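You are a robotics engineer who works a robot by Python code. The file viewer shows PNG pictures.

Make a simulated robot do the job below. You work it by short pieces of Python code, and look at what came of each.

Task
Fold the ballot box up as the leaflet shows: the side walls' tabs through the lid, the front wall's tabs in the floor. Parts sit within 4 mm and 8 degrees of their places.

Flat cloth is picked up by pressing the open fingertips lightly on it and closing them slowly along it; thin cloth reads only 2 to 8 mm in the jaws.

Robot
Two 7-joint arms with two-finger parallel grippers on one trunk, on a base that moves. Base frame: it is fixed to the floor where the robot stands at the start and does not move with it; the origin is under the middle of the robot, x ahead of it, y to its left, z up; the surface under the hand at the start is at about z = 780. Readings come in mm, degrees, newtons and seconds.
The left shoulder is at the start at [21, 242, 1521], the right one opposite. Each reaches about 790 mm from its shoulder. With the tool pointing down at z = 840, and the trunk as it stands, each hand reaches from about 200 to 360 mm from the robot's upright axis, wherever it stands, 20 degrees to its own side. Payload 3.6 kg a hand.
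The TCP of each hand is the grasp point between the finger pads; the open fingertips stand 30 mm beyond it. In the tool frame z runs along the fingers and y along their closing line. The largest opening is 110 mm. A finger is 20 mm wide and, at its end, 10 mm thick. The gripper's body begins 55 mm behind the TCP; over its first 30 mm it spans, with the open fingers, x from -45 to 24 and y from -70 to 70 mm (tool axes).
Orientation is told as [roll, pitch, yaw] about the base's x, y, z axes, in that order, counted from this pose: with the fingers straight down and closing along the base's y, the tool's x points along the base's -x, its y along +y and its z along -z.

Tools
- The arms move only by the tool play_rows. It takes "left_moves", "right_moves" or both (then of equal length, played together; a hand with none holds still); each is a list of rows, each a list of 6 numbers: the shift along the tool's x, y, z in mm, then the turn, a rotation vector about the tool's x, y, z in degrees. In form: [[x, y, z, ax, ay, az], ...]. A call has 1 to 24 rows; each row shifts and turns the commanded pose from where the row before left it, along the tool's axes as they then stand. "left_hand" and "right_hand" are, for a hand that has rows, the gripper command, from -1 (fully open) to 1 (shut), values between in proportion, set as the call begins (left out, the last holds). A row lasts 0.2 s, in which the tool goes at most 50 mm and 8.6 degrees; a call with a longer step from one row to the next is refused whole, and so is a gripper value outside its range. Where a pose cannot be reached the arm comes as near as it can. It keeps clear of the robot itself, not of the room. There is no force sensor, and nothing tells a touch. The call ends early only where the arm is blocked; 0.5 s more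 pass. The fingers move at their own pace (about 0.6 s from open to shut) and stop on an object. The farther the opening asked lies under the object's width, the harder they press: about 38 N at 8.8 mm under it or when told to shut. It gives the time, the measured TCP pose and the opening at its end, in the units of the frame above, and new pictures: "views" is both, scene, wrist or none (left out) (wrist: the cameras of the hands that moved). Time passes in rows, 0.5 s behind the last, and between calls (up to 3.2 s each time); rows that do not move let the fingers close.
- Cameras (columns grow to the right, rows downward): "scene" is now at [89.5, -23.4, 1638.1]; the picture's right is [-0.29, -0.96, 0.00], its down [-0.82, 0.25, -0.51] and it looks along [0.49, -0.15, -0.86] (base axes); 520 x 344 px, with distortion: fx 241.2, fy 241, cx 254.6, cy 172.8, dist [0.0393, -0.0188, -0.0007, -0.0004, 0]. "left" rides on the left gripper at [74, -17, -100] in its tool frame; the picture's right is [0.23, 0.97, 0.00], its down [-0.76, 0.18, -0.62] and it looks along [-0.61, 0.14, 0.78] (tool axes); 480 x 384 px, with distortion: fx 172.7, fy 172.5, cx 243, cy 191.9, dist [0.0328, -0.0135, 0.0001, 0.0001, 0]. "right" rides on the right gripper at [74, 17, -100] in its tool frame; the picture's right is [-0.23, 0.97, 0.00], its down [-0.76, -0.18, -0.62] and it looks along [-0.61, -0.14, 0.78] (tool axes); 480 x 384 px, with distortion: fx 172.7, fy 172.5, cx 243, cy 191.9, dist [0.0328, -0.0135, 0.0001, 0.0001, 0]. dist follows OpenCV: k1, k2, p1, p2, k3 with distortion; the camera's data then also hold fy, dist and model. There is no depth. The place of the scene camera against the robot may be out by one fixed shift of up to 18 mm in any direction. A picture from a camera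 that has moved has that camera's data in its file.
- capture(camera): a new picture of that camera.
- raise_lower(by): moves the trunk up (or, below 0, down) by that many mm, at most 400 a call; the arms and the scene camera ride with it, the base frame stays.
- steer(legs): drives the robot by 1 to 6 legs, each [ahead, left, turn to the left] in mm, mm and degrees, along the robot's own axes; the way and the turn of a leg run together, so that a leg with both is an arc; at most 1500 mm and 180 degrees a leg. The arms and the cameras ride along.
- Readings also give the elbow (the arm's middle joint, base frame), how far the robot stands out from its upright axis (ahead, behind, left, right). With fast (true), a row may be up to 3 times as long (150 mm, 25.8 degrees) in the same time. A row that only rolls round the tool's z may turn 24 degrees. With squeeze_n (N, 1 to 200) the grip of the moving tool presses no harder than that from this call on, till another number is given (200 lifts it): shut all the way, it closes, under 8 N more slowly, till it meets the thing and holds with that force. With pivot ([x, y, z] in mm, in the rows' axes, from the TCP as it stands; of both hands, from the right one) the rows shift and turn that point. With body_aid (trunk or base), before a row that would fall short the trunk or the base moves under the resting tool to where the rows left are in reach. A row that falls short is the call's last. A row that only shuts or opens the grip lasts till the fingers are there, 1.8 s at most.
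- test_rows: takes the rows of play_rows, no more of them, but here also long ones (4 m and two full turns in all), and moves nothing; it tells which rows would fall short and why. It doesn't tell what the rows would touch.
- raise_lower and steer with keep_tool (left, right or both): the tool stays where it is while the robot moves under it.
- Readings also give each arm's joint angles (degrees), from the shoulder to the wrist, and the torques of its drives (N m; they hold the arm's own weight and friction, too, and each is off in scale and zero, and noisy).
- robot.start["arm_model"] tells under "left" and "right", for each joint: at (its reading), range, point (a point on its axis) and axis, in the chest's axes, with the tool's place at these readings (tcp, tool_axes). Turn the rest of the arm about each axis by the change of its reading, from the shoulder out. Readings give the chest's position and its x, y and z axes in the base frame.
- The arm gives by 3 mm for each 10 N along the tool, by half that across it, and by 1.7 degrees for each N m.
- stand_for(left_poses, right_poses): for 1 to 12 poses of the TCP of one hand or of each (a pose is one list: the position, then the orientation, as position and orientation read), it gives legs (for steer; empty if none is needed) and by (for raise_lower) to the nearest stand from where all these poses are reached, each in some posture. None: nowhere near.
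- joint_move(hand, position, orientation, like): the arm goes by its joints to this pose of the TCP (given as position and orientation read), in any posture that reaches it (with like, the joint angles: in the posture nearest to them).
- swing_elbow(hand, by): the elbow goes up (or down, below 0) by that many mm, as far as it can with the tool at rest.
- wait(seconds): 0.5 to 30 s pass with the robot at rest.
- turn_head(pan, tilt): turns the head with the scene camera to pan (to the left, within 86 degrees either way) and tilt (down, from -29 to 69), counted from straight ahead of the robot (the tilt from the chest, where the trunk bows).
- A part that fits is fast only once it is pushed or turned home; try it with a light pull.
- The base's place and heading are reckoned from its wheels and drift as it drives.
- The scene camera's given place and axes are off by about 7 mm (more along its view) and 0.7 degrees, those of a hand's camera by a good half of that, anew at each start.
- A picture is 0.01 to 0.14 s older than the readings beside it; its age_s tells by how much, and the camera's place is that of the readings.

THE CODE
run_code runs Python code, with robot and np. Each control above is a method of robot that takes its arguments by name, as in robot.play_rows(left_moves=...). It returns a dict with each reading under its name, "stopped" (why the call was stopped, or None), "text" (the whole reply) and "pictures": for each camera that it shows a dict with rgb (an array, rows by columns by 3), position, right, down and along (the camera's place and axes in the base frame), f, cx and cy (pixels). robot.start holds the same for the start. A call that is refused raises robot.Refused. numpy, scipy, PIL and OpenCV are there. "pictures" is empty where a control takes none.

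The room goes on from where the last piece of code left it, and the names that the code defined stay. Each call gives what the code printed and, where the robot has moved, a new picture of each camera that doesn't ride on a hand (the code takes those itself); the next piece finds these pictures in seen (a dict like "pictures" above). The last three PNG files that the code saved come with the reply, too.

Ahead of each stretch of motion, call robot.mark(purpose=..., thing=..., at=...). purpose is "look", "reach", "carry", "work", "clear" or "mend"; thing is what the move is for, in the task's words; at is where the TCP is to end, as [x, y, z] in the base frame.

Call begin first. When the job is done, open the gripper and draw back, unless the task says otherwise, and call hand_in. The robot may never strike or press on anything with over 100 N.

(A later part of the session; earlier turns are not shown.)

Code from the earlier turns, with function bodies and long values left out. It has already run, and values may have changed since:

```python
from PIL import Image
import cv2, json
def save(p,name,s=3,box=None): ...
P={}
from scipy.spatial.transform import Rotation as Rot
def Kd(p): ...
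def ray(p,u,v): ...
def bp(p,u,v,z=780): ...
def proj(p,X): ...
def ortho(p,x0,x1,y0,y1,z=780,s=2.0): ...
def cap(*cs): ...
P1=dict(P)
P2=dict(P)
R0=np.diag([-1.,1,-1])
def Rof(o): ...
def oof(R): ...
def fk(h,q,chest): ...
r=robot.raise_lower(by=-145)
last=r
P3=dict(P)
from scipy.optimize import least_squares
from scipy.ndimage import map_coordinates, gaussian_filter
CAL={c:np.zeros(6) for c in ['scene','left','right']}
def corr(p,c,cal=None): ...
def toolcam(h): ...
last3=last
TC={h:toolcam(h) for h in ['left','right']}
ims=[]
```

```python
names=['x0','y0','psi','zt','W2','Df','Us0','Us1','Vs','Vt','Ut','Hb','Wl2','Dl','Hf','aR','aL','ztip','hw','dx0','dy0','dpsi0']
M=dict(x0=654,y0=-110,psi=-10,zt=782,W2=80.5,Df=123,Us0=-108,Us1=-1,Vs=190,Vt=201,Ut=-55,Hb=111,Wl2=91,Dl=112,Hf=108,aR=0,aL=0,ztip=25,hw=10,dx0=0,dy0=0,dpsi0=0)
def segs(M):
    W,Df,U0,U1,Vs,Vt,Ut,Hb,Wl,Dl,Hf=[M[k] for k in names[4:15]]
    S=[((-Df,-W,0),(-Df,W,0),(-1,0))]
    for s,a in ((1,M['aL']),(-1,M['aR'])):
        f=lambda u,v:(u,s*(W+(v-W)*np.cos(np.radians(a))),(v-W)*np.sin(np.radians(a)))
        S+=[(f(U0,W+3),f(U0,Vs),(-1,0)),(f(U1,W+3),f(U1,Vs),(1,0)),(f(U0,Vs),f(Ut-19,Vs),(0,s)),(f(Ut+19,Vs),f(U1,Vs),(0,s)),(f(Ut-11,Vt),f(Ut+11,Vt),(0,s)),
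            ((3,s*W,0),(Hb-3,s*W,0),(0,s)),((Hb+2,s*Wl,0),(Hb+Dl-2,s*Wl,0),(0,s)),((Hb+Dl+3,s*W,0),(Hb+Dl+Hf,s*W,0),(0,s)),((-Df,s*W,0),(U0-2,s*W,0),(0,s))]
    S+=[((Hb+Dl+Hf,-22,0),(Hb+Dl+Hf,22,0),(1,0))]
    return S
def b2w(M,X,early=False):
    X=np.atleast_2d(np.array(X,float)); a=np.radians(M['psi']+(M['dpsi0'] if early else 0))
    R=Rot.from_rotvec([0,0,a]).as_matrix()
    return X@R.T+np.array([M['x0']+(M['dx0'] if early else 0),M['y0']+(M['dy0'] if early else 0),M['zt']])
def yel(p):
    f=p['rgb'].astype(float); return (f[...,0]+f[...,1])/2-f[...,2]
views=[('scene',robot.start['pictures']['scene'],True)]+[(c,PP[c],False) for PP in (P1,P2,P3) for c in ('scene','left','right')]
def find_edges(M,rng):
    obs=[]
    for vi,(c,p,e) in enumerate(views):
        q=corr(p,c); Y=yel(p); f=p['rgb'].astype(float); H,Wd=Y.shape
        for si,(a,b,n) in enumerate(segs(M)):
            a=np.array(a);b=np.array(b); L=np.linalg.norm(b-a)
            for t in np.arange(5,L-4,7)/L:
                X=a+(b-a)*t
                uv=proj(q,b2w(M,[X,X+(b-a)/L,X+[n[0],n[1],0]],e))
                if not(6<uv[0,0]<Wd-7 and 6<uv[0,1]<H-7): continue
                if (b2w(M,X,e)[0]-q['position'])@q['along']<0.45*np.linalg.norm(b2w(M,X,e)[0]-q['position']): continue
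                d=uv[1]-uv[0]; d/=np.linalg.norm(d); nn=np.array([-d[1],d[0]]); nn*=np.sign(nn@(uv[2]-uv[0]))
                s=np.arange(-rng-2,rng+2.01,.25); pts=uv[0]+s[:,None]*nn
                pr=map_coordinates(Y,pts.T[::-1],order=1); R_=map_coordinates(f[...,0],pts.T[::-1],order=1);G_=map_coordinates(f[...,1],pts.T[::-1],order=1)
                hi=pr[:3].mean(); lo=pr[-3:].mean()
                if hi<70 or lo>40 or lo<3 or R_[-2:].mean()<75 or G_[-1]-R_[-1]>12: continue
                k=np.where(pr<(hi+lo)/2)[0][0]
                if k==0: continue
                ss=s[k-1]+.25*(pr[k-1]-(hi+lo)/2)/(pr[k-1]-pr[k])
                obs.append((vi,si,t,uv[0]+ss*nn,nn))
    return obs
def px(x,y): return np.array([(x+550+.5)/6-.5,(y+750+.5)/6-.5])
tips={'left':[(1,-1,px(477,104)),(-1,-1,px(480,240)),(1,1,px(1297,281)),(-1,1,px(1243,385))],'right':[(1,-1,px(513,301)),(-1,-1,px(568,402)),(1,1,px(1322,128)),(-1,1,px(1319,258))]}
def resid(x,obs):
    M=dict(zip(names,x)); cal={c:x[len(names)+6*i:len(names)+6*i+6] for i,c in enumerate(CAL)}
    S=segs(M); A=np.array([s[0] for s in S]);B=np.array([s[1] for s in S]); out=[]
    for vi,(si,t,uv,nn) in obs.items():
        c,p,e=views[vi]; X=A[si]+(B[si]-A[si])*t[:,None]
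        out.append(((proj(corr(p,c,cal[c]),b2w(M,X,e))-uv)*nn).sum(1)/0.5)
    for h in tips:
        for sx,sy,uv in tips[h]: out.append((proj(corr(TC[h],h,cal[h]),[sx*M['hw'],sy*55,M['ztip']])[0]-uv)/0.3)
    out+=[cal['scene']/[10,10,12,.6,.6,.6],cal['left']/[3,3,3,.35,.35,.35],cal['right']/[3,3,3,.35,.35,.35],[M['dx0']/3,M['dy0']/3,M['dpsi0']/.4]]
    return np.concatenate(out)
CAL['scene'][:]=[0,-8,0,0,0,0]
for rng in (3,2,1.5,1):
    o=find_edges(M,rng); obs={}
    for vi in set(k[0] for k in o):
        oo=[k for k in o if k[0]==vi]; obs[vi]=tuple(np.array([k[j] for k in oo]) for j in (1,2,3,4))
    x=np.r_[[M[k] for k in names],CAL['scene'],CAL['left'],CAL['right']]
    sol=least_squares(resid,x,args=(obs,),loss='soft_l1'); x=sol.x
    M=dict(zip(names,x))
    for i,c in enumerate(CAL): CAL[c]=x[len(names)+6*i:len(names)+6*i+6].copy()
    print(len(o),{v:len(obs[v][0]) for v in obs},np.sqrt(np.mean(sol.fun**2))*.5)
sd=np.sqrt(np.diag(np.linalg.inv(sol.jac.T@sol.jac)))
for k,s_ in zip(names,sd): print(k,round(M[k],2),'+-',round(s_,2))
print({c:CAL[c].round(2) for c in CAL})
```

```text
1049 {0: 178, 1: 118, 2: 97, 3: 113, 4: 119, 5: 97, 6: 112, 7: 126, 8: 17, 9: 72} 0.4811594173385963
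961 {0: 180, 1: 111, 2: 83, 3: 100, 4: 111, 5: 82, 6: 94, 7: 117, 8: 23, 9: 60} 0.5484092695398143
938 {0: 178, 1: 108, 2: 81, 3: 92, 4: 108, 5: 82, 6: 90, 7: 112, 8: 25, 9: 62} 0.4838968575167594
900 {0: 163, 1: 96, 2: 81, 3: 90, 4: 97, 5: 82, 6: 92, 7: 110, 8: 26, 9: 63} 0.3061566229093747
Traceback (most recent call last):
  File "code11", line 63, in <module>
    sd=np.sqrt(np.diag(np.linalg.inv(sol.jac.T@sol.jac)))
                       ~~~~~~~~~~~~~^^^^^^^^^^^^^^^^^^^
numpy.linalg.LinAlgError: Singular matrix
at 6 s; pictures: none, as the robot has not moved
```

```python
sd=np.sqrt(np.diag(np.linalg.pinv(sol.jac.T@sol.jac)))
for k,s_ in zip(names,sd): print(k,round(M[k],2),'+-',round(s_,2))
print({c:CAL[c].round(2) for c in CAL})
n=0
for vi in obs:
    k=len(obs[vi][0]); print(vi,views[vi][0],np.sqrt(np.mean(sol.fun[n:n+k]**2))*.5); n+=k
print(sol.fun[n:n+16].round(1)*.3)
```

```text
code12:2: RuntimeWarning: invalid value encountered in sqrt
  sd=np.sqrt(np.diag(np.linalg.pinv(sol.jac.T@sol.jac)))
x0 720.21 +- 46.59
y0 -123.44 +- 8.96
psi -10.82 +- 0.1
zt 787.61 +- 2.3
W2 81.11 +- 0.17
Df 192.3 +- 47.46
Us0 -178.32 +- 47.46
Us1 -72.76 +- 47.47
Vs 190.32 +- 0.38
Vt 59.61 +- nan
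Ut -87.66 +- 82.71
Hb -54.83 +- 85.39
Wl2 91.42 +- 0.28
Dl 251.56 +- 165.68
Hf 65.13 +- 142.19
aR 0.14 +- 0.22
aL -0.18 +- 0.43
ztip 22.17 +- 2.27
hw 9.4 +- 0.15
dx0 -1.25 +- 0.53
dy0 3.28 +- 0.54
dpsi0 0.01 +- 0.1
{'scene': array([ 0.2 , -3.82,  3.48,  0.28,  0.08,  0.19]), 'left': array([ 3.11, -0.72,  1.19, -0.11, -0.37, -0.22]), 'right': array([ 0.15,  1.1 , -0.86,  0.34, -0.15, -0.05])}
0 scene 0.37696295831856785
1 scene 0.27098774236135725
2 left 0.22426038749444435
3 right 0.484130493881669
4 scene 0.18675092251845368
5 left 0.2530049018129905
6 right 0.40755947801333187
7 scene 0.14187927143704057
8 left 0.1062948511848478
9 right 0.12941550393361592
[-0.    0.24  0.24 -0.63  0.18 -0.12 -0.39  0.03 -0.42 -0.3   0.06 -0.
 -0.    0.42  0.18  0.15]
at 6 s; pictures: none, as the robot has not moved
```

```python
M0=dict(x0=651,y0=-110,psi=-10.7,zt=783,W2=81,Df=121,Us0=-107,Us1=-1,Vs=190,Vt=201,Ut=-55,Hb=111,Wl2=91,Dl=112,Hf=108,aR=0,aL=0,ztip=25,hw=10,dx0=0,dy0=0,dpsi0=0)
M=dict(M0)
def resid2(x,obs):
    M=dict(zip(names,x))
    return np.r_[resid(x,obs),(M['Us1']+1)/.01,(M['Hb']-111)/.01,(M['Dl']-112)/.01,(M['Ut']+54)/.01,(M['Vt']-201)/3,(M['Hf']-108)/5]
for rng in (3,2,1.5,1.5,1.25):
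    o=find_edges(M,rng); obs={}
    for vi in set(k[0] for k in o):
        oo=[k for k in o if k[0]==vi]; obs[vi]=tuple(np.array([k[j] for k in oo]) for j in (1,2,3,4))
    x=np.r_[[M[k] for k in names],CAL['scene'],CAL['left'],CAL['right']]
    sol=least_squares(resid2,x,args=(obs,),loss='soft_l1'); x=sol.x
    M=dict(zip(names,x))
    for i,c in enumerate(CAL): CAL[c]=x[len(names)+6*i:len(names)+6*i+6].copy()
    print(len(o),{v:len(obs[v][0]) for v in obs},np.sqrt(np.mean(sol.fun**2))*.5)
sd=np.sqrt(np.diag(np.linalg.pinv(sol.jac.T@sol.jac)))
for k,s_ in zip(names,sd): print(k,round(M[k],2),'+-',round(s_,2))
print({c:CAL[c].round(2) for c in CAL})
n=0
for vi in obs:
    k=len(obs[vi][0]); print(vi,views[vi][0],np.sqrt(np.mean(sol.fun[n:n+k]**2))*.5); n+=k
def bortho(p,c,u0,u1,v0,v1,s=3,w=0):
    us=np.arange(u1,u0,-1/s); vs=np.arange(v1,v0,-1/s); U,V=np.meshgrid(us,vs,indexing='ij')
    uv=proj(corr(p,c),b2w(M,np.stack([U.ravel(),V.ravel(),np.full(U.size,w)],1))).reshape(*U.shape,2).astype(np.float32)
    im=cv2.remap(p['rgb'],uv[...,0],uv[...,1],cv2.INTER_CUBIC).copy()
    for u in range(int(np.ceil(u0/10)*10),int(u1),10):
        for v in range(int(np.ceil(v0/10)*10),int(v1),10):
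            cv2.circle(im,(int((v1-v)*s),int((u1-u)*s)),1 if (u%50 or v%50) else 2,(255,0,0),-1)
        if u%50==0: cv2.putText(im,str(u),(2,int((u1-u)*s)+4),0,0.45,(0,0,255),1)
    for v in range(int(np.ceil(v0/50)*50),int(v1),50): cv2.putText(im,str(v),(int((v1-v)*s)-12,14),0,0.45,(0,0,255),1)
    return im
Image.fromarray(bortho(P3['right'],'right',-130,350,-215,100,3)).save('o1.png')
Image.fromarray(bortho(P3['left'],'left',-135,0,-215,200,4)).save('o2.png')
Image.fromarray(bortho(P3['scene'],'scene',-130,350,-215,215,3)).save('o3.png')
```

```text
1055 {0: 177, 1: 119, 2: 99, 3: 112, 4: 118, 5: 100, 6: 112, 7: 127, 8: 19, 9: 72} 0.36778234397113635
1037 {0: 182, 1: 111, 2: 99, 3: 107, 4: 112, 5: 99, 6: 108, 7: 123, 8: 27, 9: 69} 0.2925900450024947
1036 {0: 177, 1: 108, 2: 99, 3: 109, 4: 109, 5: 101, 6: 110, 7: 124, 8: 27, 9: 72} 0.2819159437541278
1037 {0: 177, 1: 108, 2: 99, 3: 109, 4: 109, 5: 101, 6: 110, 7: 124, 8: 27, 9: 73} 0.2819207575073885
1040 {0: 176, 1: 108, 2: 100, 3: 109, 4: 108, 5: 101, 6: 112, 7: 126, 8: 27, 9: 73} 0.2730703573146999
x0 649.72 +- 0.53
y0 -109.96 +- 0.57
psi -10.84 +- 0.09
zt 787.6 +- 2.3
W2 81.03 +- 0.16
Df 120.58 +- 0.23
Us0 -106.55 +- 0.2
Us1 -1.0 +- 0.01
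Vs 190.32 +- 0.34
Vt 203.09 +- 0.4
Ut -54.0 +- 0.01
Hb 111.0 +- 0.01
Wl2 91.76 +- 0.2
Dl 112.0 +- 0.01
Hf 110.74 +- 1.2
aR 0.11 +- 0.19
aL -0.27 +- 0.44
ztip 22.22 +- 2.27
hw 9.4 +- 0.14
dx0 -1.25 +- 0.52
dy0 2.93 +- 0.49
dpsi0 0.06 +- 0.1
{'scene': array([ 0.49, -4.11,  2.77,  0.26,  0.07,  0.16]), 'left': array([ 3.07, -0.74,  1.25, -0.11, -0.36, -0.22]), 'right': array([ 0.15,  1.1 , -0.84,  0.35, -0.15, -0.05])}
0 scene 0.128507694250967
1 scene 0.09325667679070704
2 left 0.2616240256647587
3 right 0.5395035479933324
4 scene 0.10667807869225547
5 left 0.278762013820428
6 right 0.438497627736843
7 scene 0.0999704694122335
8 left 0.09648060391621045
9 right 0.1280002637747618
at 6 s; pictures: o1.png, o2.png, o3.png
```

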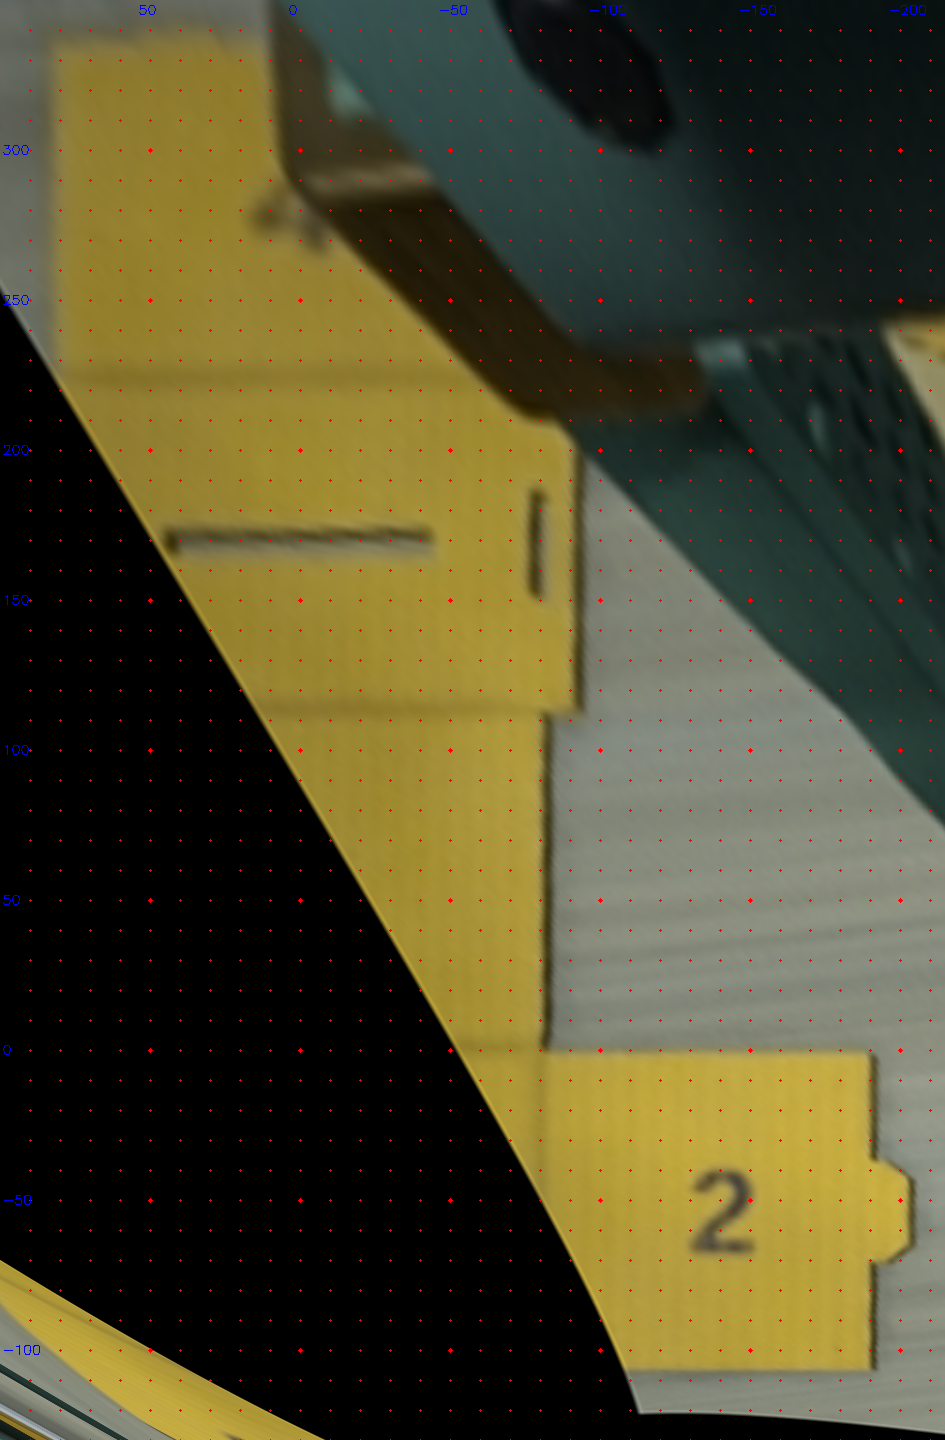

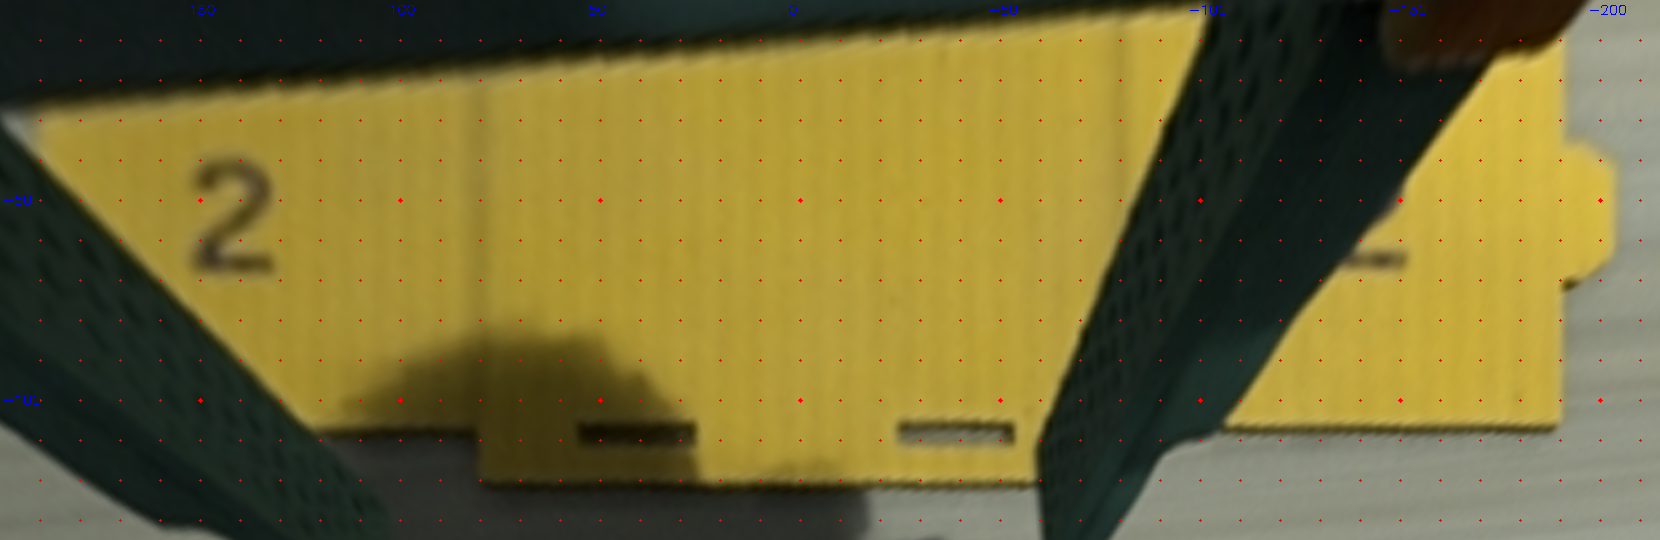

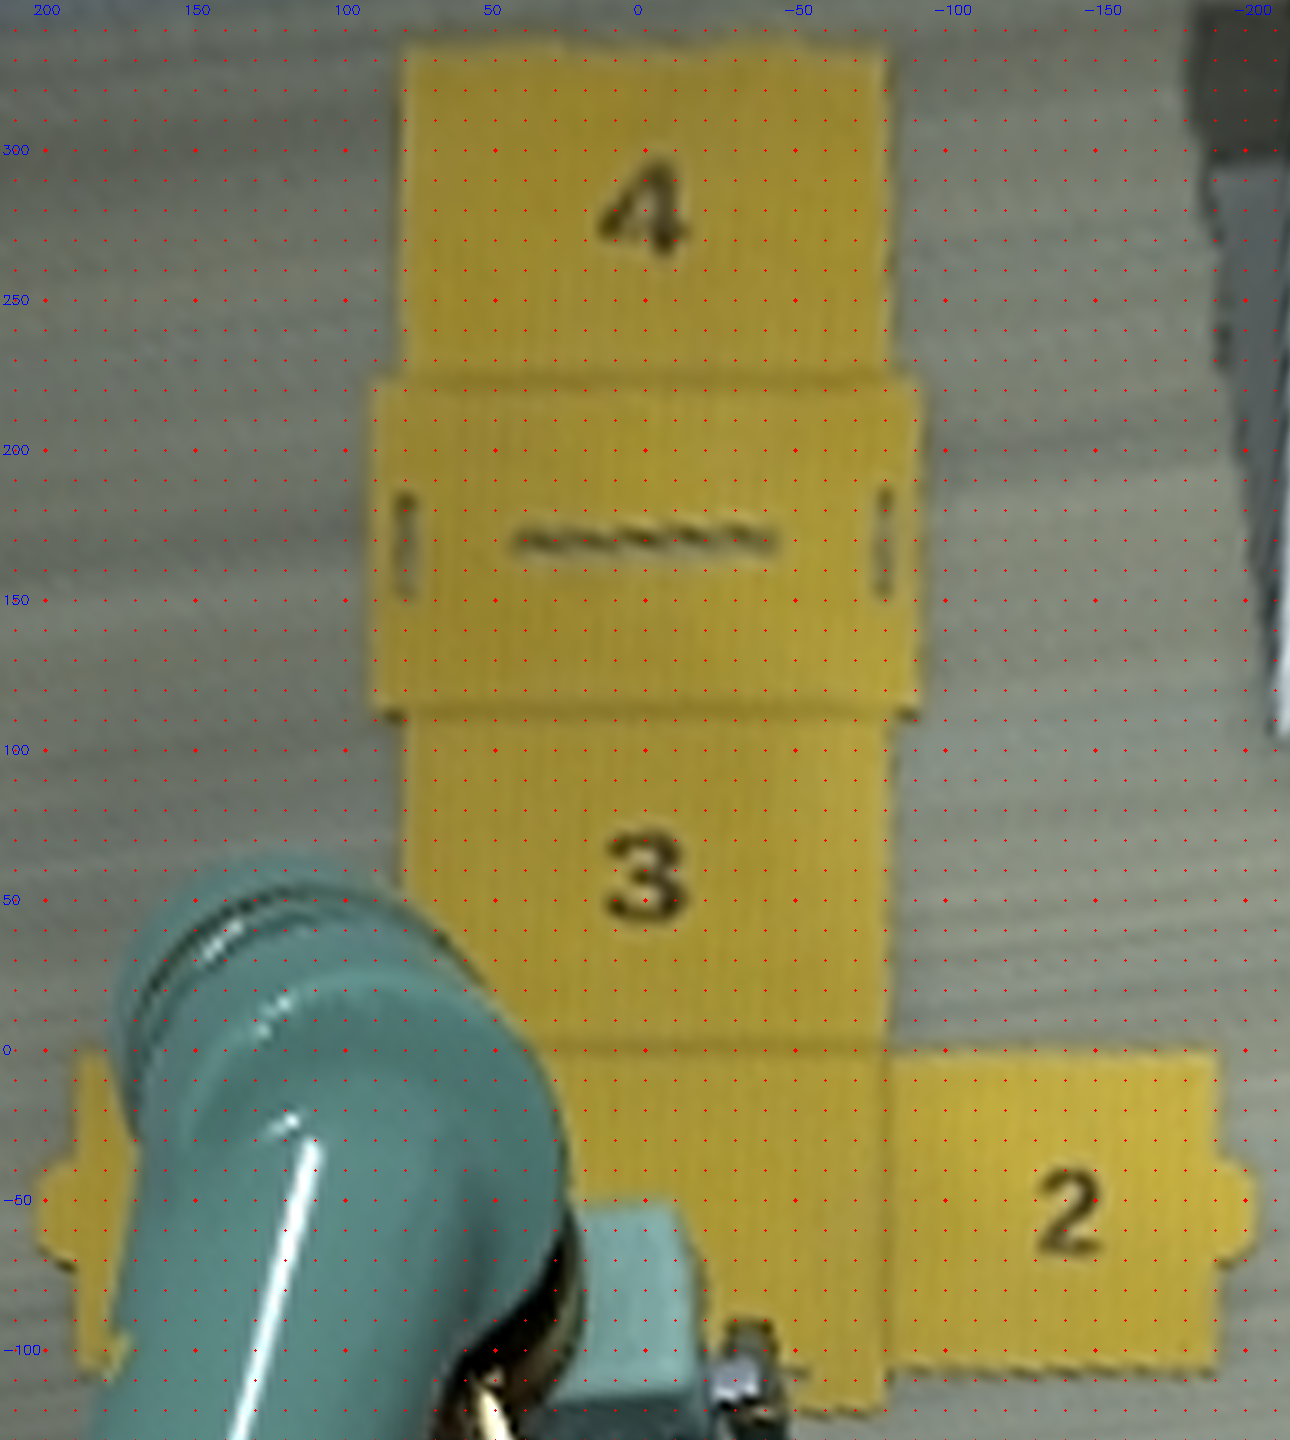

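```python
from scipy.spatial.transform import Slerp
ZT=783.; TIP=27.
BOX=dict(x=649.7,y=-110.0,psi=-10.84)
def Rz(a): return Rot.from_euler('z',a,degrees=True).as_matrix()
def Rx(a): return Rot.from_euler('x',a,degrees=True).as_matrix()
def Ry(a): return Rot.from_euler('y',a,degrees=True).as_matrix()
def B(u,v,w=0): return Rz(BOX['psi'])@np.array([u,v,w],float)+[BOX['x'],BOX['y'],ZT]
def toB(p): return Rz(BOX['psi']).T@(np.array(p,float)-[BOX['x'],BOX['y'],ZT])
def BP(uvw,Rb,tp=(0,0,0)):
    R=Rz(BOX['psi'])@Rb; return (B(*uvw)-R@np.array(tp,float),R)
def meas(h,r=None):
    r=r or last; return (np.array(r[h+'_position']),Rof(r[h+'_orientation']))
CMD={h:meas(h) for h in ('left','right')}
def up(P_,d): return (P_[0]+np.array([0,0,d],float),P_[1])
def sh(P_,d): return (P_[0]+Rz(BOX['psi'])@np.array(d,float),P_[1])
def ease(n):
    v=np.minimum(1,np.minimum(np.arange(n)+1,n-np.arange(n))/2.5); return np.cumsum(v)/v.sum()
def path(way,n=None,vmax=45,wmax=8,rnd=True):
    ps=np.array([w[0] for w in way]); Rs=Rot.from_matrix([w[1] for w in way])
    d=np.maximum(np.linalg.norm(np.diff(ps,axis=0),axis=1)/vmax,np.degrees((Rs[:-1].inv()*Rs[1:]).magnitude())/wmax)+1e-6
    s=np.r_[0,np.cumsum(d)]
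    if n is None:
        n=1
        while np.diff(np.r_[0,ease(n)]).max()*s[-1]>1: n+=1
    t=np.clip(ease(n)*s[-1],0,s[-1]); sl=Slerp(s,Rs)
    return [(np.array([np.interp(x,s,ps[:,k]) for k in range(3)]),sl(x).as_matrix()) for x in t]
def rows(start,poses):
    out=[];p,R=start
    for q,S in poses:
        out.append([float(a) for a in np.r_[R.T@(q-p),np.degrees(Rot.from_matrix(R.T@S).as_rotvec())]]); p,R=q,S
    return out
def both(L,R,**k):
    n=max(len(path([CMD['left']]+L,**k)),len(path([CMD['right']]+R,**k)))
    return path([CMD['left']]+L,n,**k),path([CMD['right']]+R,n,**k)
def status():
    for h in ('left','right'):
        p,R=meas(h); c,S=CMD[h]
        print(h,'pos',p.round(1),'box',toB(p).round(1),'ori',last[h+'_orientation'],'err(box)',(Rz(BOX['psi']).T@(p-c)).round(1),np.degrees(Rz(BOX['psi']).T@Rot.from_matrix(R@S.T).as_rotvec()).round(1),'grip',last[h+'_grip_width'])
        print('   q',last[h+'_joint angles'],'tq',last[h+'_joint torques'],'elbow',last[h+'_elbow'])
    print('t',last['t'],'chest',last['chest position'],'stopped',last['stopped'],[l for l in last['text'].split('\n') if 'reach' in l or 'short' in l or 'block' in l or 'trunk m' in l])
def test(L=None,R=None):
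    k={}
    if L: k['left_moves']=rows(CMD['left'],L)
    if R: k['right_moves']=rows(CMD['right'],R)
    t=robot.test_rows(**k)['text']; print(t); return t
def play(L=None,R=None,gl=None,gr=None,**k):
    global last
    if L: k['left_moves']=rows(CMD['left'],L)
    if R: k['right_moves']=rows(CMD['right'],R)
    if gl is not None: k['left_hand']=gl/55.*-1+1
    if gr is not None: k['right_hand']=gr/55.*-1+1
    last=robot.play_rows(**k)
    if L: CMD['left']=L[-1]
    if R: CMD['right']=R[-1]
    status(); return last
PINR=Ry(-55)@R0
print(PINR.round(2))
pinL=BP((-92,0,0),PINR,(10,0,TIP))
pinchR=BP((-53.8,-176,-3),Rz(90)@R0,(0,0,TIP))
pinchL=BP((-53.8,176,-3),Rz(-90)@R0,(0,0,TIP))
print(pinL[0],pinchR[0],oof(pinchR[1]))
L,R=both([up(pinL,135)],[up(pinchR,145)]); print(len(L)); test(L,R)
f=lambda P_:[float(a) for a in np.r_[P_[0],oof(P_[1])]]
print(robot.stand_for(left_poses=[f(pinL),f(pinchL)],right_poses=[f(pinchR),f(pinL)])['text'])
test([up(pinL,135),pinL],[up(pinchR,145),pinchR])
test([up(pinchL,60),pinchL])
```

```text
[[-0.57  0.    0.82]
 [ 0.    1.    0.  ]
 [-0.82  0.   -0.57]]
[543.25259473 -89.61704261 806.67808422] [ 563.76019862 -272.74148377  807.        ] [ 0.    0.   79.16]
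13
every row is in reach
legs: [[0.0, 75.0, 0.0]]
by: -100.0
every row is in reach
every row is in reach
at 6 s; pictures: scene
```

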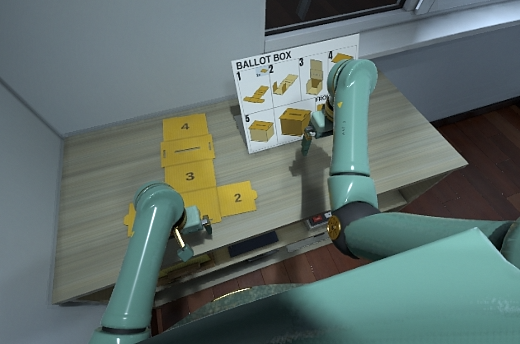

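```python
L,R=both([up(pinL,115)],[up(pinchR,120)])
robot.mark(purpose="reach",thing="right side wall",at=[float(a) for a in pinchR[0]])
play(L,R,gl=44,gr=110)
last=robot.raise_lower(by=-85)
CMD={h:meas(h) for h in ('left','right')}; status()
cap('scene','left','right'); P4=dict(P); last4=last
save(P['scene'],'s.png',3); save(P['left'],'l.png',3); save(P['right'],'r.png',3)
```

```text
left pos [543.9 -89.  921.8] box [-107.9    0.7  138.8] ori [0.4, -54.9, -11.2] err(box) [0.5 0.7 0.1] [ 0.2  0.1 -0. ] grip 43.5
   q [-1.2, 14.2, -45.3, 102.8, -19.1, -61.7, 73.4] tq [4.37, -0.05, 1.46, 6.4, -0.61, 0.22, 0.07] elbow [213.3, 172.7, 1060.5]
right pos [ 564.6 -273.1  925.8] box [ -52.9 -176.2  142.8] ori [0.0, 0.1, 79.0] err(box) [ 0.9 -0.2 -1.2] [-0.1  0.  -0.2] grip 110.1
   q [20.5, -8.3, -15.9, 82.1, 131.6, 128.0, 66.1] tq [10.78, -4.41, -0.68, 6.79, -0.07, 0.16, 0.0] elbow [279.6, -328.5, 1083.0]
t 8.6 chest [158.4, -126.3, 1367.5] stopped None []
left pos [544.  -88.1 838.8] box [-107.9    1.6   55.8] ori [0.3, -54.9, -11.3] err(box) [0. 0. 0.] [0. 0. 0.] grip 43.5
   q [-1.0, 14.5, -45.6, 104.4, -20.7, -62.0, 74.1] tq [4.51, -0.8, 1.14, 6.74, -0.63, 0.27, 0.08] elbow [215.1, 168.2, 973.7]
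right pos [ 563.7 -274.3  840.4] box [ -53.6 -177.5   57.4] ori [-0.1, 0.2, 79.0] err(box) [0. 0. 0.] [0. 0. 0.] grip 110.1
   q [20.4, -7.2, -17.5, 85.7, 131.1, 129.7, 66.2] tq [10.19, -4.66, -0.02, 6.42, 0.08, -0.06, 0.07] elbow [283.7, -333.6, 997.2]
t 10.2 chest [172.4, -127.9, 1283.8] stopped None []
at 10 s; pictures: scene, s.png, l.png, r.png
```

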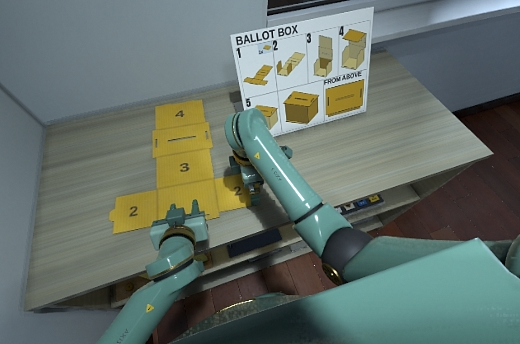

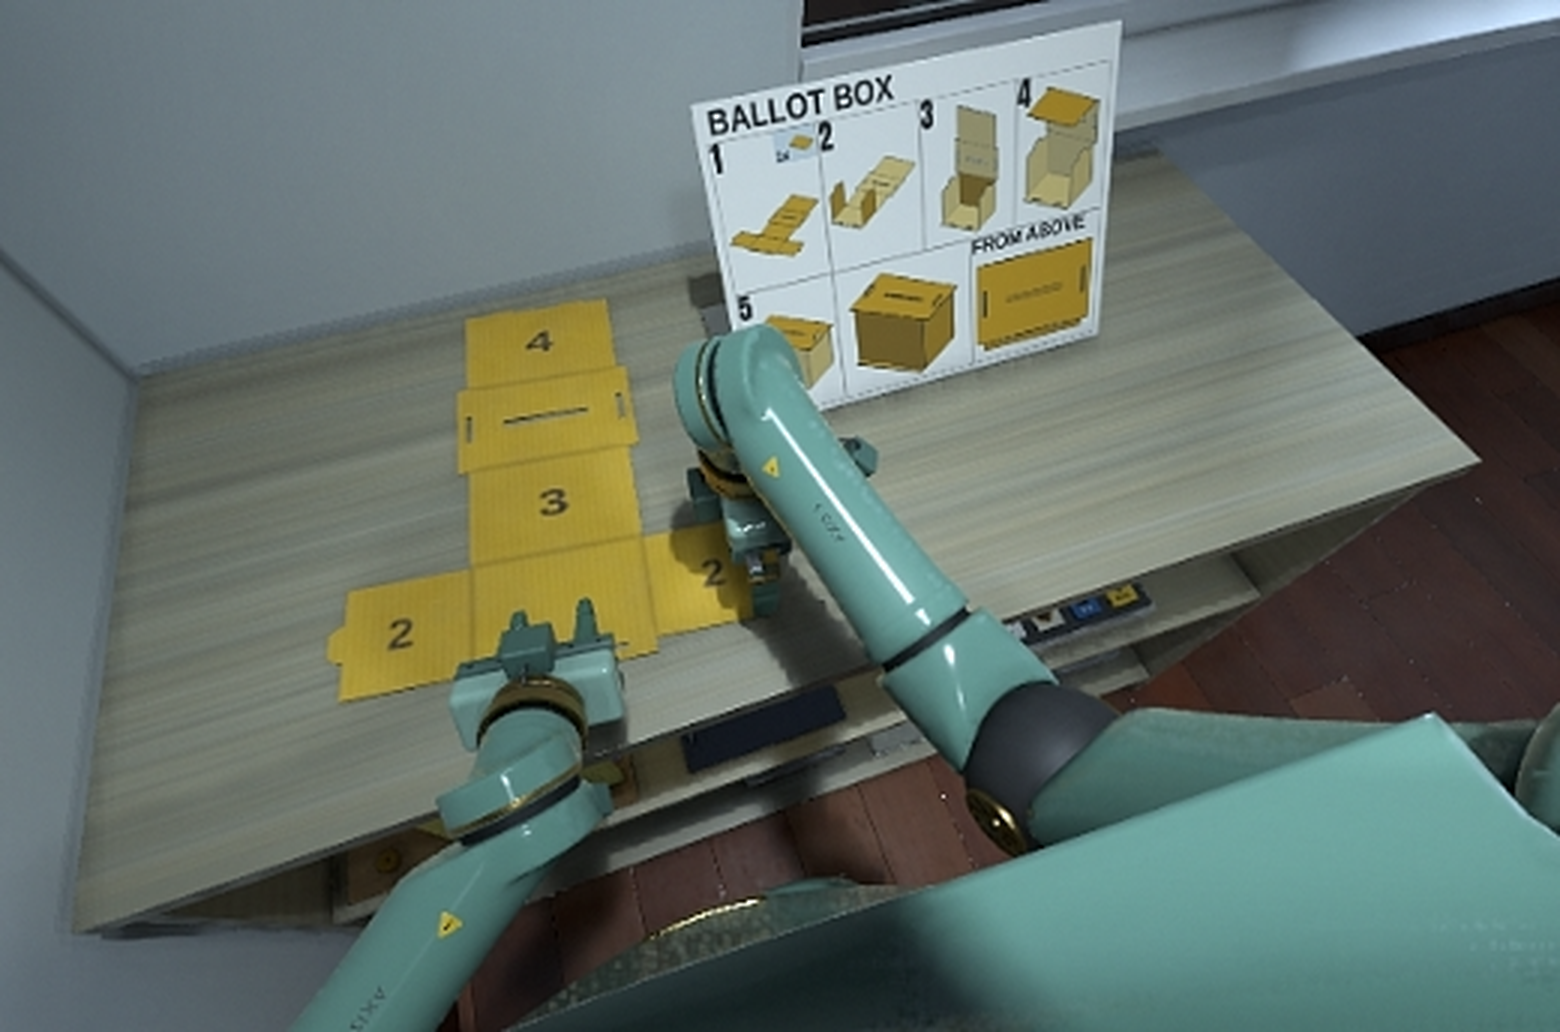

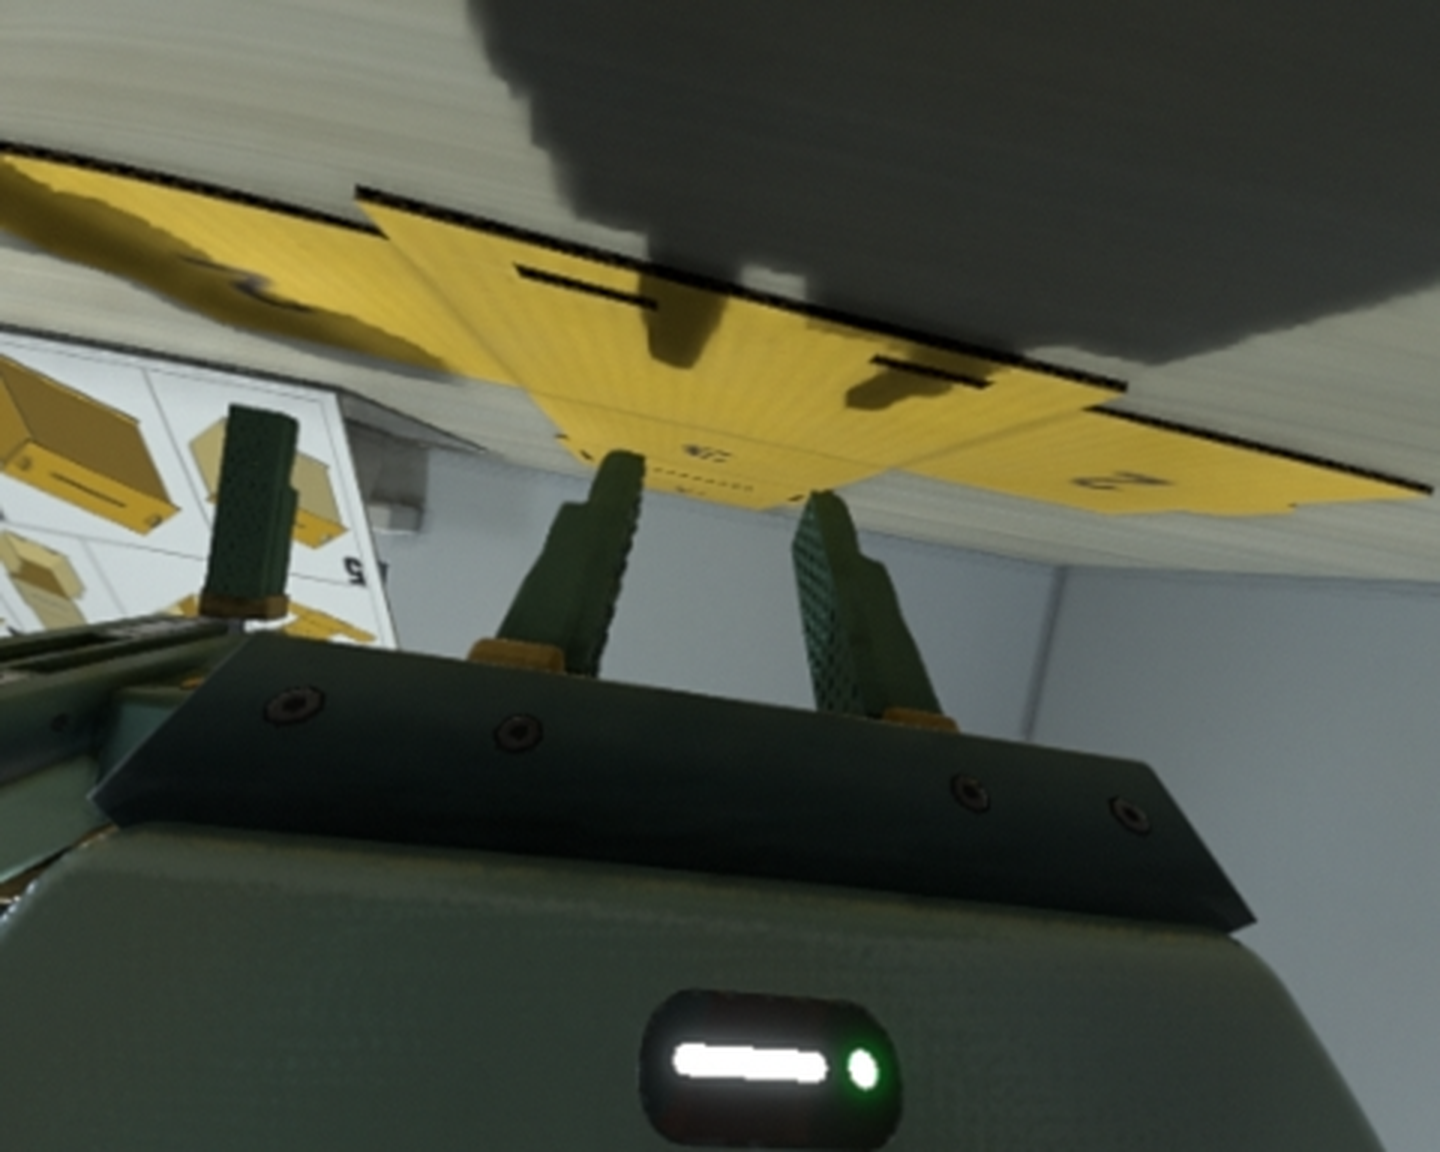

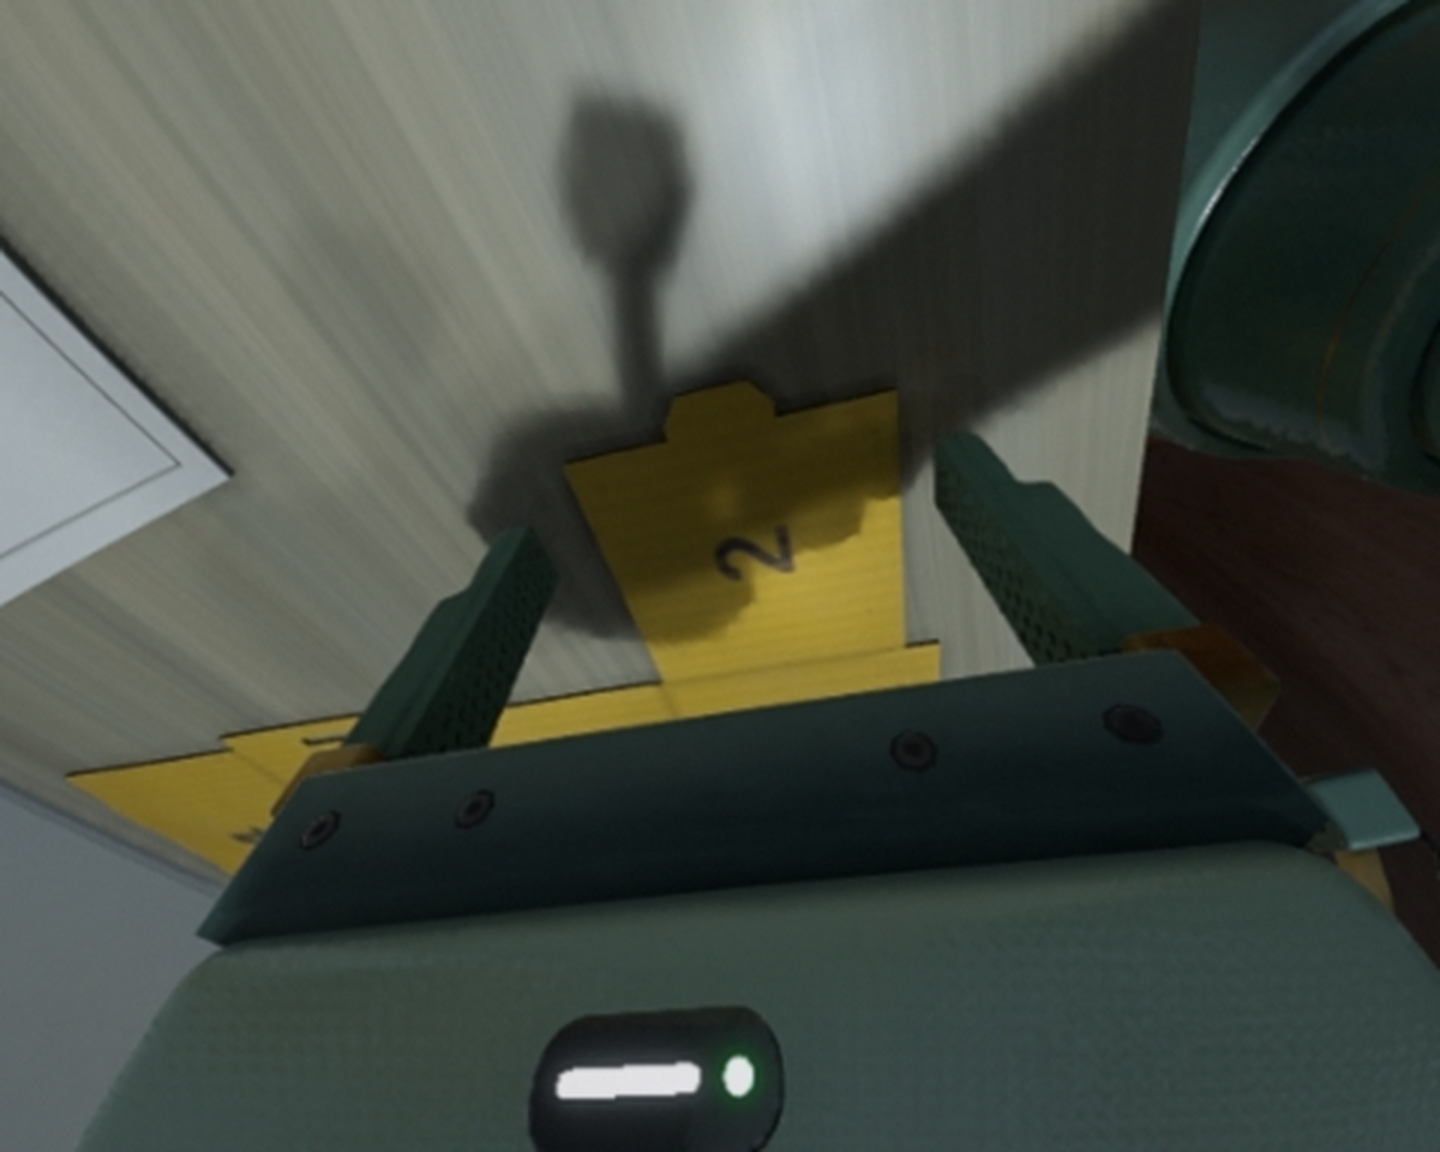

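```python
views+= [(c,P4[c],False) for c in ('scene','left','right')]
def yel(p):
    f=p['rgb'].astype(float); return (f[...,0]+f[...,1])/2-f[...,2]
def find_edges(M,rng):
    obs=[]
    for vi,(c,p,e) in enumerate(views):
        q=corr(p,c); Y=yel(p); f=p['rgb'].astype(float); H,Wd=Y.shape
        for si,(a,b,n) in enumerate(segs(M)):
            a=np.array(a);b=np.array(b); L=np.linalg.norm(b-a)
            for t in np.arange(5,L-4,7)/L:
                X=a+(b-a)*t
                uv=proj(q,b2w(M,[X,X+(b-a)/L,X+[n[0],n[1],0]],e))
                if not(6<uv[0,0]<Wd-7 and 6<uv[0,1]<H-7): continue
                if (b2w(M,X,e)[0]-q['position'])@q['along']<0.45*np.linalg.norm(b2w(M,X,e)[0]-q['position']): continue
                d=uv[1]-uv[0]; d/=np.linalg.norm(d); nn=np.array([-d[1],d[0]]); nn*=np.sign(nn@(uv[2]-uv[0]))
                s=np.arange(-rng-2,rng+2.01,.25); pts=uv[0]+s[:,None]*nn
                pr=map_coordinates(Y,pts.T[::-1],order=1); R_=map_coordinates(f[...,0],pts.T[::-1],order=1);G_=map_coordinates(f[...,1],pts.T[::-1],order=1)
                hi=pr[:3].mean(); lo=pr[-3:].mean()
                if hi<(70 if vi<10 else 45) or lo>30 or G_[-1]-R_[-1]>8: continue
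                if vi<10 and (lo<3 or R_[-2:].mean()<75): continue
                k=np.where(pr<(hi+lo)/2)[0][0]
                if k==0: continue
                ss=s[k-1]+.25*(pr[k-1]-(hi+lo)/2)/(pr[k-1]-pr[k])
                obs.append((vi,si,t,uv[0]+ss*nn,nn))
    return obs
NV=len(views); VO=np.zeros((NV,6))
def resid3(x,obs):
    M=dict(zip(names,x)); n0=len(names); cal={c:x[n0+6*i:n0+6*i+6] for i,c in enumerate(CAL)}; vo=x[n0+18:].reshape(-1,6)
    S=segs(M); A=np.array([s[0] for s in S]);B_=np.array([s[1] for s in S]); out=[]
    for vi,(si,t,uv,nn) in obs.items():
        c,p,e=views[vi]; X=A[si]+(B_[si]-A[si])*t[:,None]
        out.append(((proj(corr(p,c,cal[c]+vo[vi]),b2w(M,X,e))-uv)*nn).sum(1)/0.4)
    for h in tips:
        for sx,sy,uv in tips[h]: out.append((proj(corr(TC[h],h,cal[h]),[sx*M['hw'],sy*55,M['ztip']])[0]-uv)/0.3)
    out+=[cal['scene']/[10,10,12,.6,.6,.6],cal['left']/[3,3,3,.35,.35,.35],cal['right']/[3,3,3,.35,.35,.35],[M['dx0']/3,M['dy0']/3,M['dpsi0']/.4],(vo/[.5,.5,.5,.08,.08,.08]).ravel()]
    out.append([(M['Us1']+1)/.01,(M['Hb']-112)/.01,(M['Dl']-111.5)/.01,(M['Ut']+54)/.01,(M['Vt']-203)/3,(M['Hf']-110)/5,M['aL']/.01,M['aR']/.01])
    return np.concatenate(out)
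for rng in (3,2,1.5):
    o=find_edges(M,rng); obs={}
    for vi in set(k[0] for k in o):
        oo=[k for k in o if k[0]==vi]; obs[vi]=tuple(np.array([k[j] for k in oo]) for j in (1,2,3,4))
    x=np.r_[[M[k] for k in names],CAL['scene'],CAL['left'],CAL['right'],VO.ravel()]
    sol=least_squares(resid3,x,args=(obs,),loss='soft_l1',max_nfev=15); x=sol.x
    M=dict(zip(names,x)); VO=x[len(names)+18:].reshape(-1,6)
    for i,c in enumerate(CAL): CAL[c]=x[len(names)+6*i:len(names)+6*i+6].copy()
    print(len(o),{v:len(obs[v][0]) for v in obs},np.sqrt(np.mean(sol.fun**2))*.4)
sd=np.sqrt(np.diag(np.linalg.pinv(sol.jac.T@sol.jac)))
print([(k,round(M[k],2),round(s_,2)) for k,s_ in zip(names,sd)])
print({c:CAL[c].round(2) for c in CAL}); print(VO.round(2))
Image.fromarray(bortho(P4['right'],'right',-135,30,-215,-50,6)).save('o1.png')
```

```text
1232 {0: 154, 1: 95, 2: 96, 3: 106, 4: 99, 5: 95, 6: 107, 7: 107, 8: 27, 9: 68, 10: 143, 11: 77, 12: 58} 0.2555474458251141
1212 {0: 144, 1: 85, 2: 99, 3: 107, 4: 95, 5: 99, 6: 108, 7: 106, 8: 27, 9: 71, 10: 134, 11: 77, 12: 60} 0.21262623312603585
1227 {0: 143, 1: 86, 2: 99, 3: 107, 4: 95, 5: 101, 6: 112, 7: 106, 8: 27, 9: 73, 10: 140, 11: 78, 12: 60} 0.16659710004069217
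[('x0', np.float64(650.56), np.float64(0.51)), ('y0', np.float64(-109.25), np.float64(0.5)), ('psi', np.float64(-11.01), np.float64(0.08)), ('zt', np.float64(783.56), np.float64(0.92)), ('W2', np.float64(81.29), np.float64(0.15)), ('Df', np.float64(120.91), np.float64(0.22)), ('Us0', np.float64(-106.87), np.float64(0.2)), ('Us1', np.float64(-1.0), np.float64(0.01)), ('Vs', np.float64(190.82), np.float64(0.32)), ('Vt', np.float64(203.61), np.float64(0.36)), ('Ut', np.float64(-54.0), np.float64(0.01)), ('Hb', np.float64(112.0), np.float64(0.01)), ('Wl2', np.float64(92.08), np.float64(0.18)), ('Dl', np.float64(111.5), np.float64(0.01)), ('Hf', np.float64(111.28), np.float64(1.07)), ('aR', np.float64(0.0), np.float64(0.01)), ('aL', np.float64(0.0), np.float64(0.01)), ('ztip', np.float64(24.98), np.float64(1.0)), ('hw', np.float64(9.41), np.float64(0.14)), ('dx0', np.float64(-1.02), np.float64(1.42)), ('dy0', np.float64(1.41), np.float64(1.6)), ('dpsi0', np.float64(0.05), np.float64(0.12))]
{'scene': array([-0.86, -2.25,  3.55,  0.26,  0.16,  0.33]), 'left': array([ 2.23, -2.6 ,  3.49, -0.13, -0.09,  0.03]), 'right': array([ 0.26, -0.38,  1.44,  0.45, -0.19,  0.  ])}
[[ 0.03 -0.08 -0.07  0.02  0.02 -0.  ]
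 [ 0.    0.01  0.01 -0.01 -0.01 -0.01]
 [ 0.08  0.12 -0.32 -0.01  0.01 -0.01]
 [ 0.99  0.05 -0.07  0.01  0.03  0.01]
 [ 0.02  0.02 -0.01 -0.    0.    0.01]
 [-0.58  0.17  0.09 -0.01 -0.1   0.03]
 [-0.34  0.07  0.14 -0.04 -0.08 -0.04]
 [ 0.02  0.06 -0.01 -0.01  0.   -0.  ]
 [ 0.07 -0.02  0.06  0.    0.01 -0.  ]
 [-0.16 -0.19  0.08  0.02 -0.02 -0.03]
 [-0.07 -0.01  0.09 -0.   -0.01  0.01]
 [ 0.19  0.39  0.05 -0.03  0.03  0.01]
 [ 0.27 -0.43  0.25  0.06  0.1   0.03]]
at 10 s; pictures: o1.png
```

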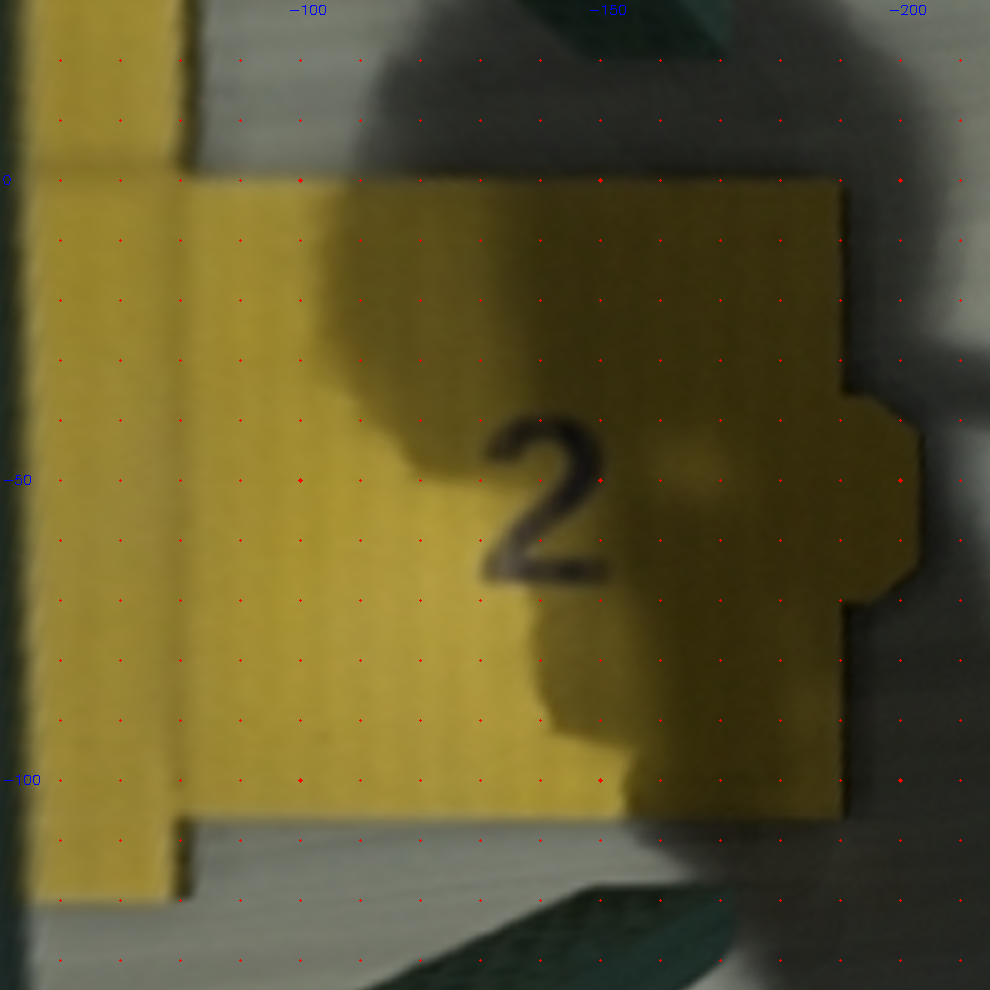

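```python
BOX.update(x=650.5,y=-109.3,psi=-11.0); ZT=783.5; TIP=25.
pinL=BP((-92,0,-2.5),PINR,(9.5,0,TIP))
pinchR=BP((-53.5,-176,-3),Rz(90)@R0,(0,0,TIP))
L,R=both([pinL],[up(pinchR,7)],vmax=10)
play(L,R)
cap('left','right'); save(P['left'],'l.png',3); save(P['right'],'r.png',5,(150,90,380,260))
```

```text
left pos [546.8 -90.2 809.1] box [-105.4   -1.    25.6] ori [0.1, -55.7, -11.1] err(box) [ 1.6 -1.   6. ] [ 0.1 -0.7 -0. ] grip 43.5
   q [-0.5, 13.5, -45.9, 97.6, -26.9, -56.3, 77.9] tq [-1.07, 1.8, 0.27, 1.06, 0.98, -0.17, 0.05] elbow [214.1, 164.2, 973.4]
right pos [ 564.2 -272.3  812.6] box [ -53.6 -176.5   29.1] ori [0.0, 0.1, 79.0] err(box) [-0.1 -0.5  0.1] [-0.1  0.  -0. ] grip 110.1
   q [19.7, -9.1, -15.1, 80.6, 133.8, 121.1, 69.6] tq [10.51, -4.53, -0.96, 6.94, -0.01, 0.08, 0.05] elbow [280.7, -323.8, 991.1]
t 11.7 chest [174.0, -127.3, 1281.5] stopped None []
at 12 s; pictures: scene, l.png, r.png
```

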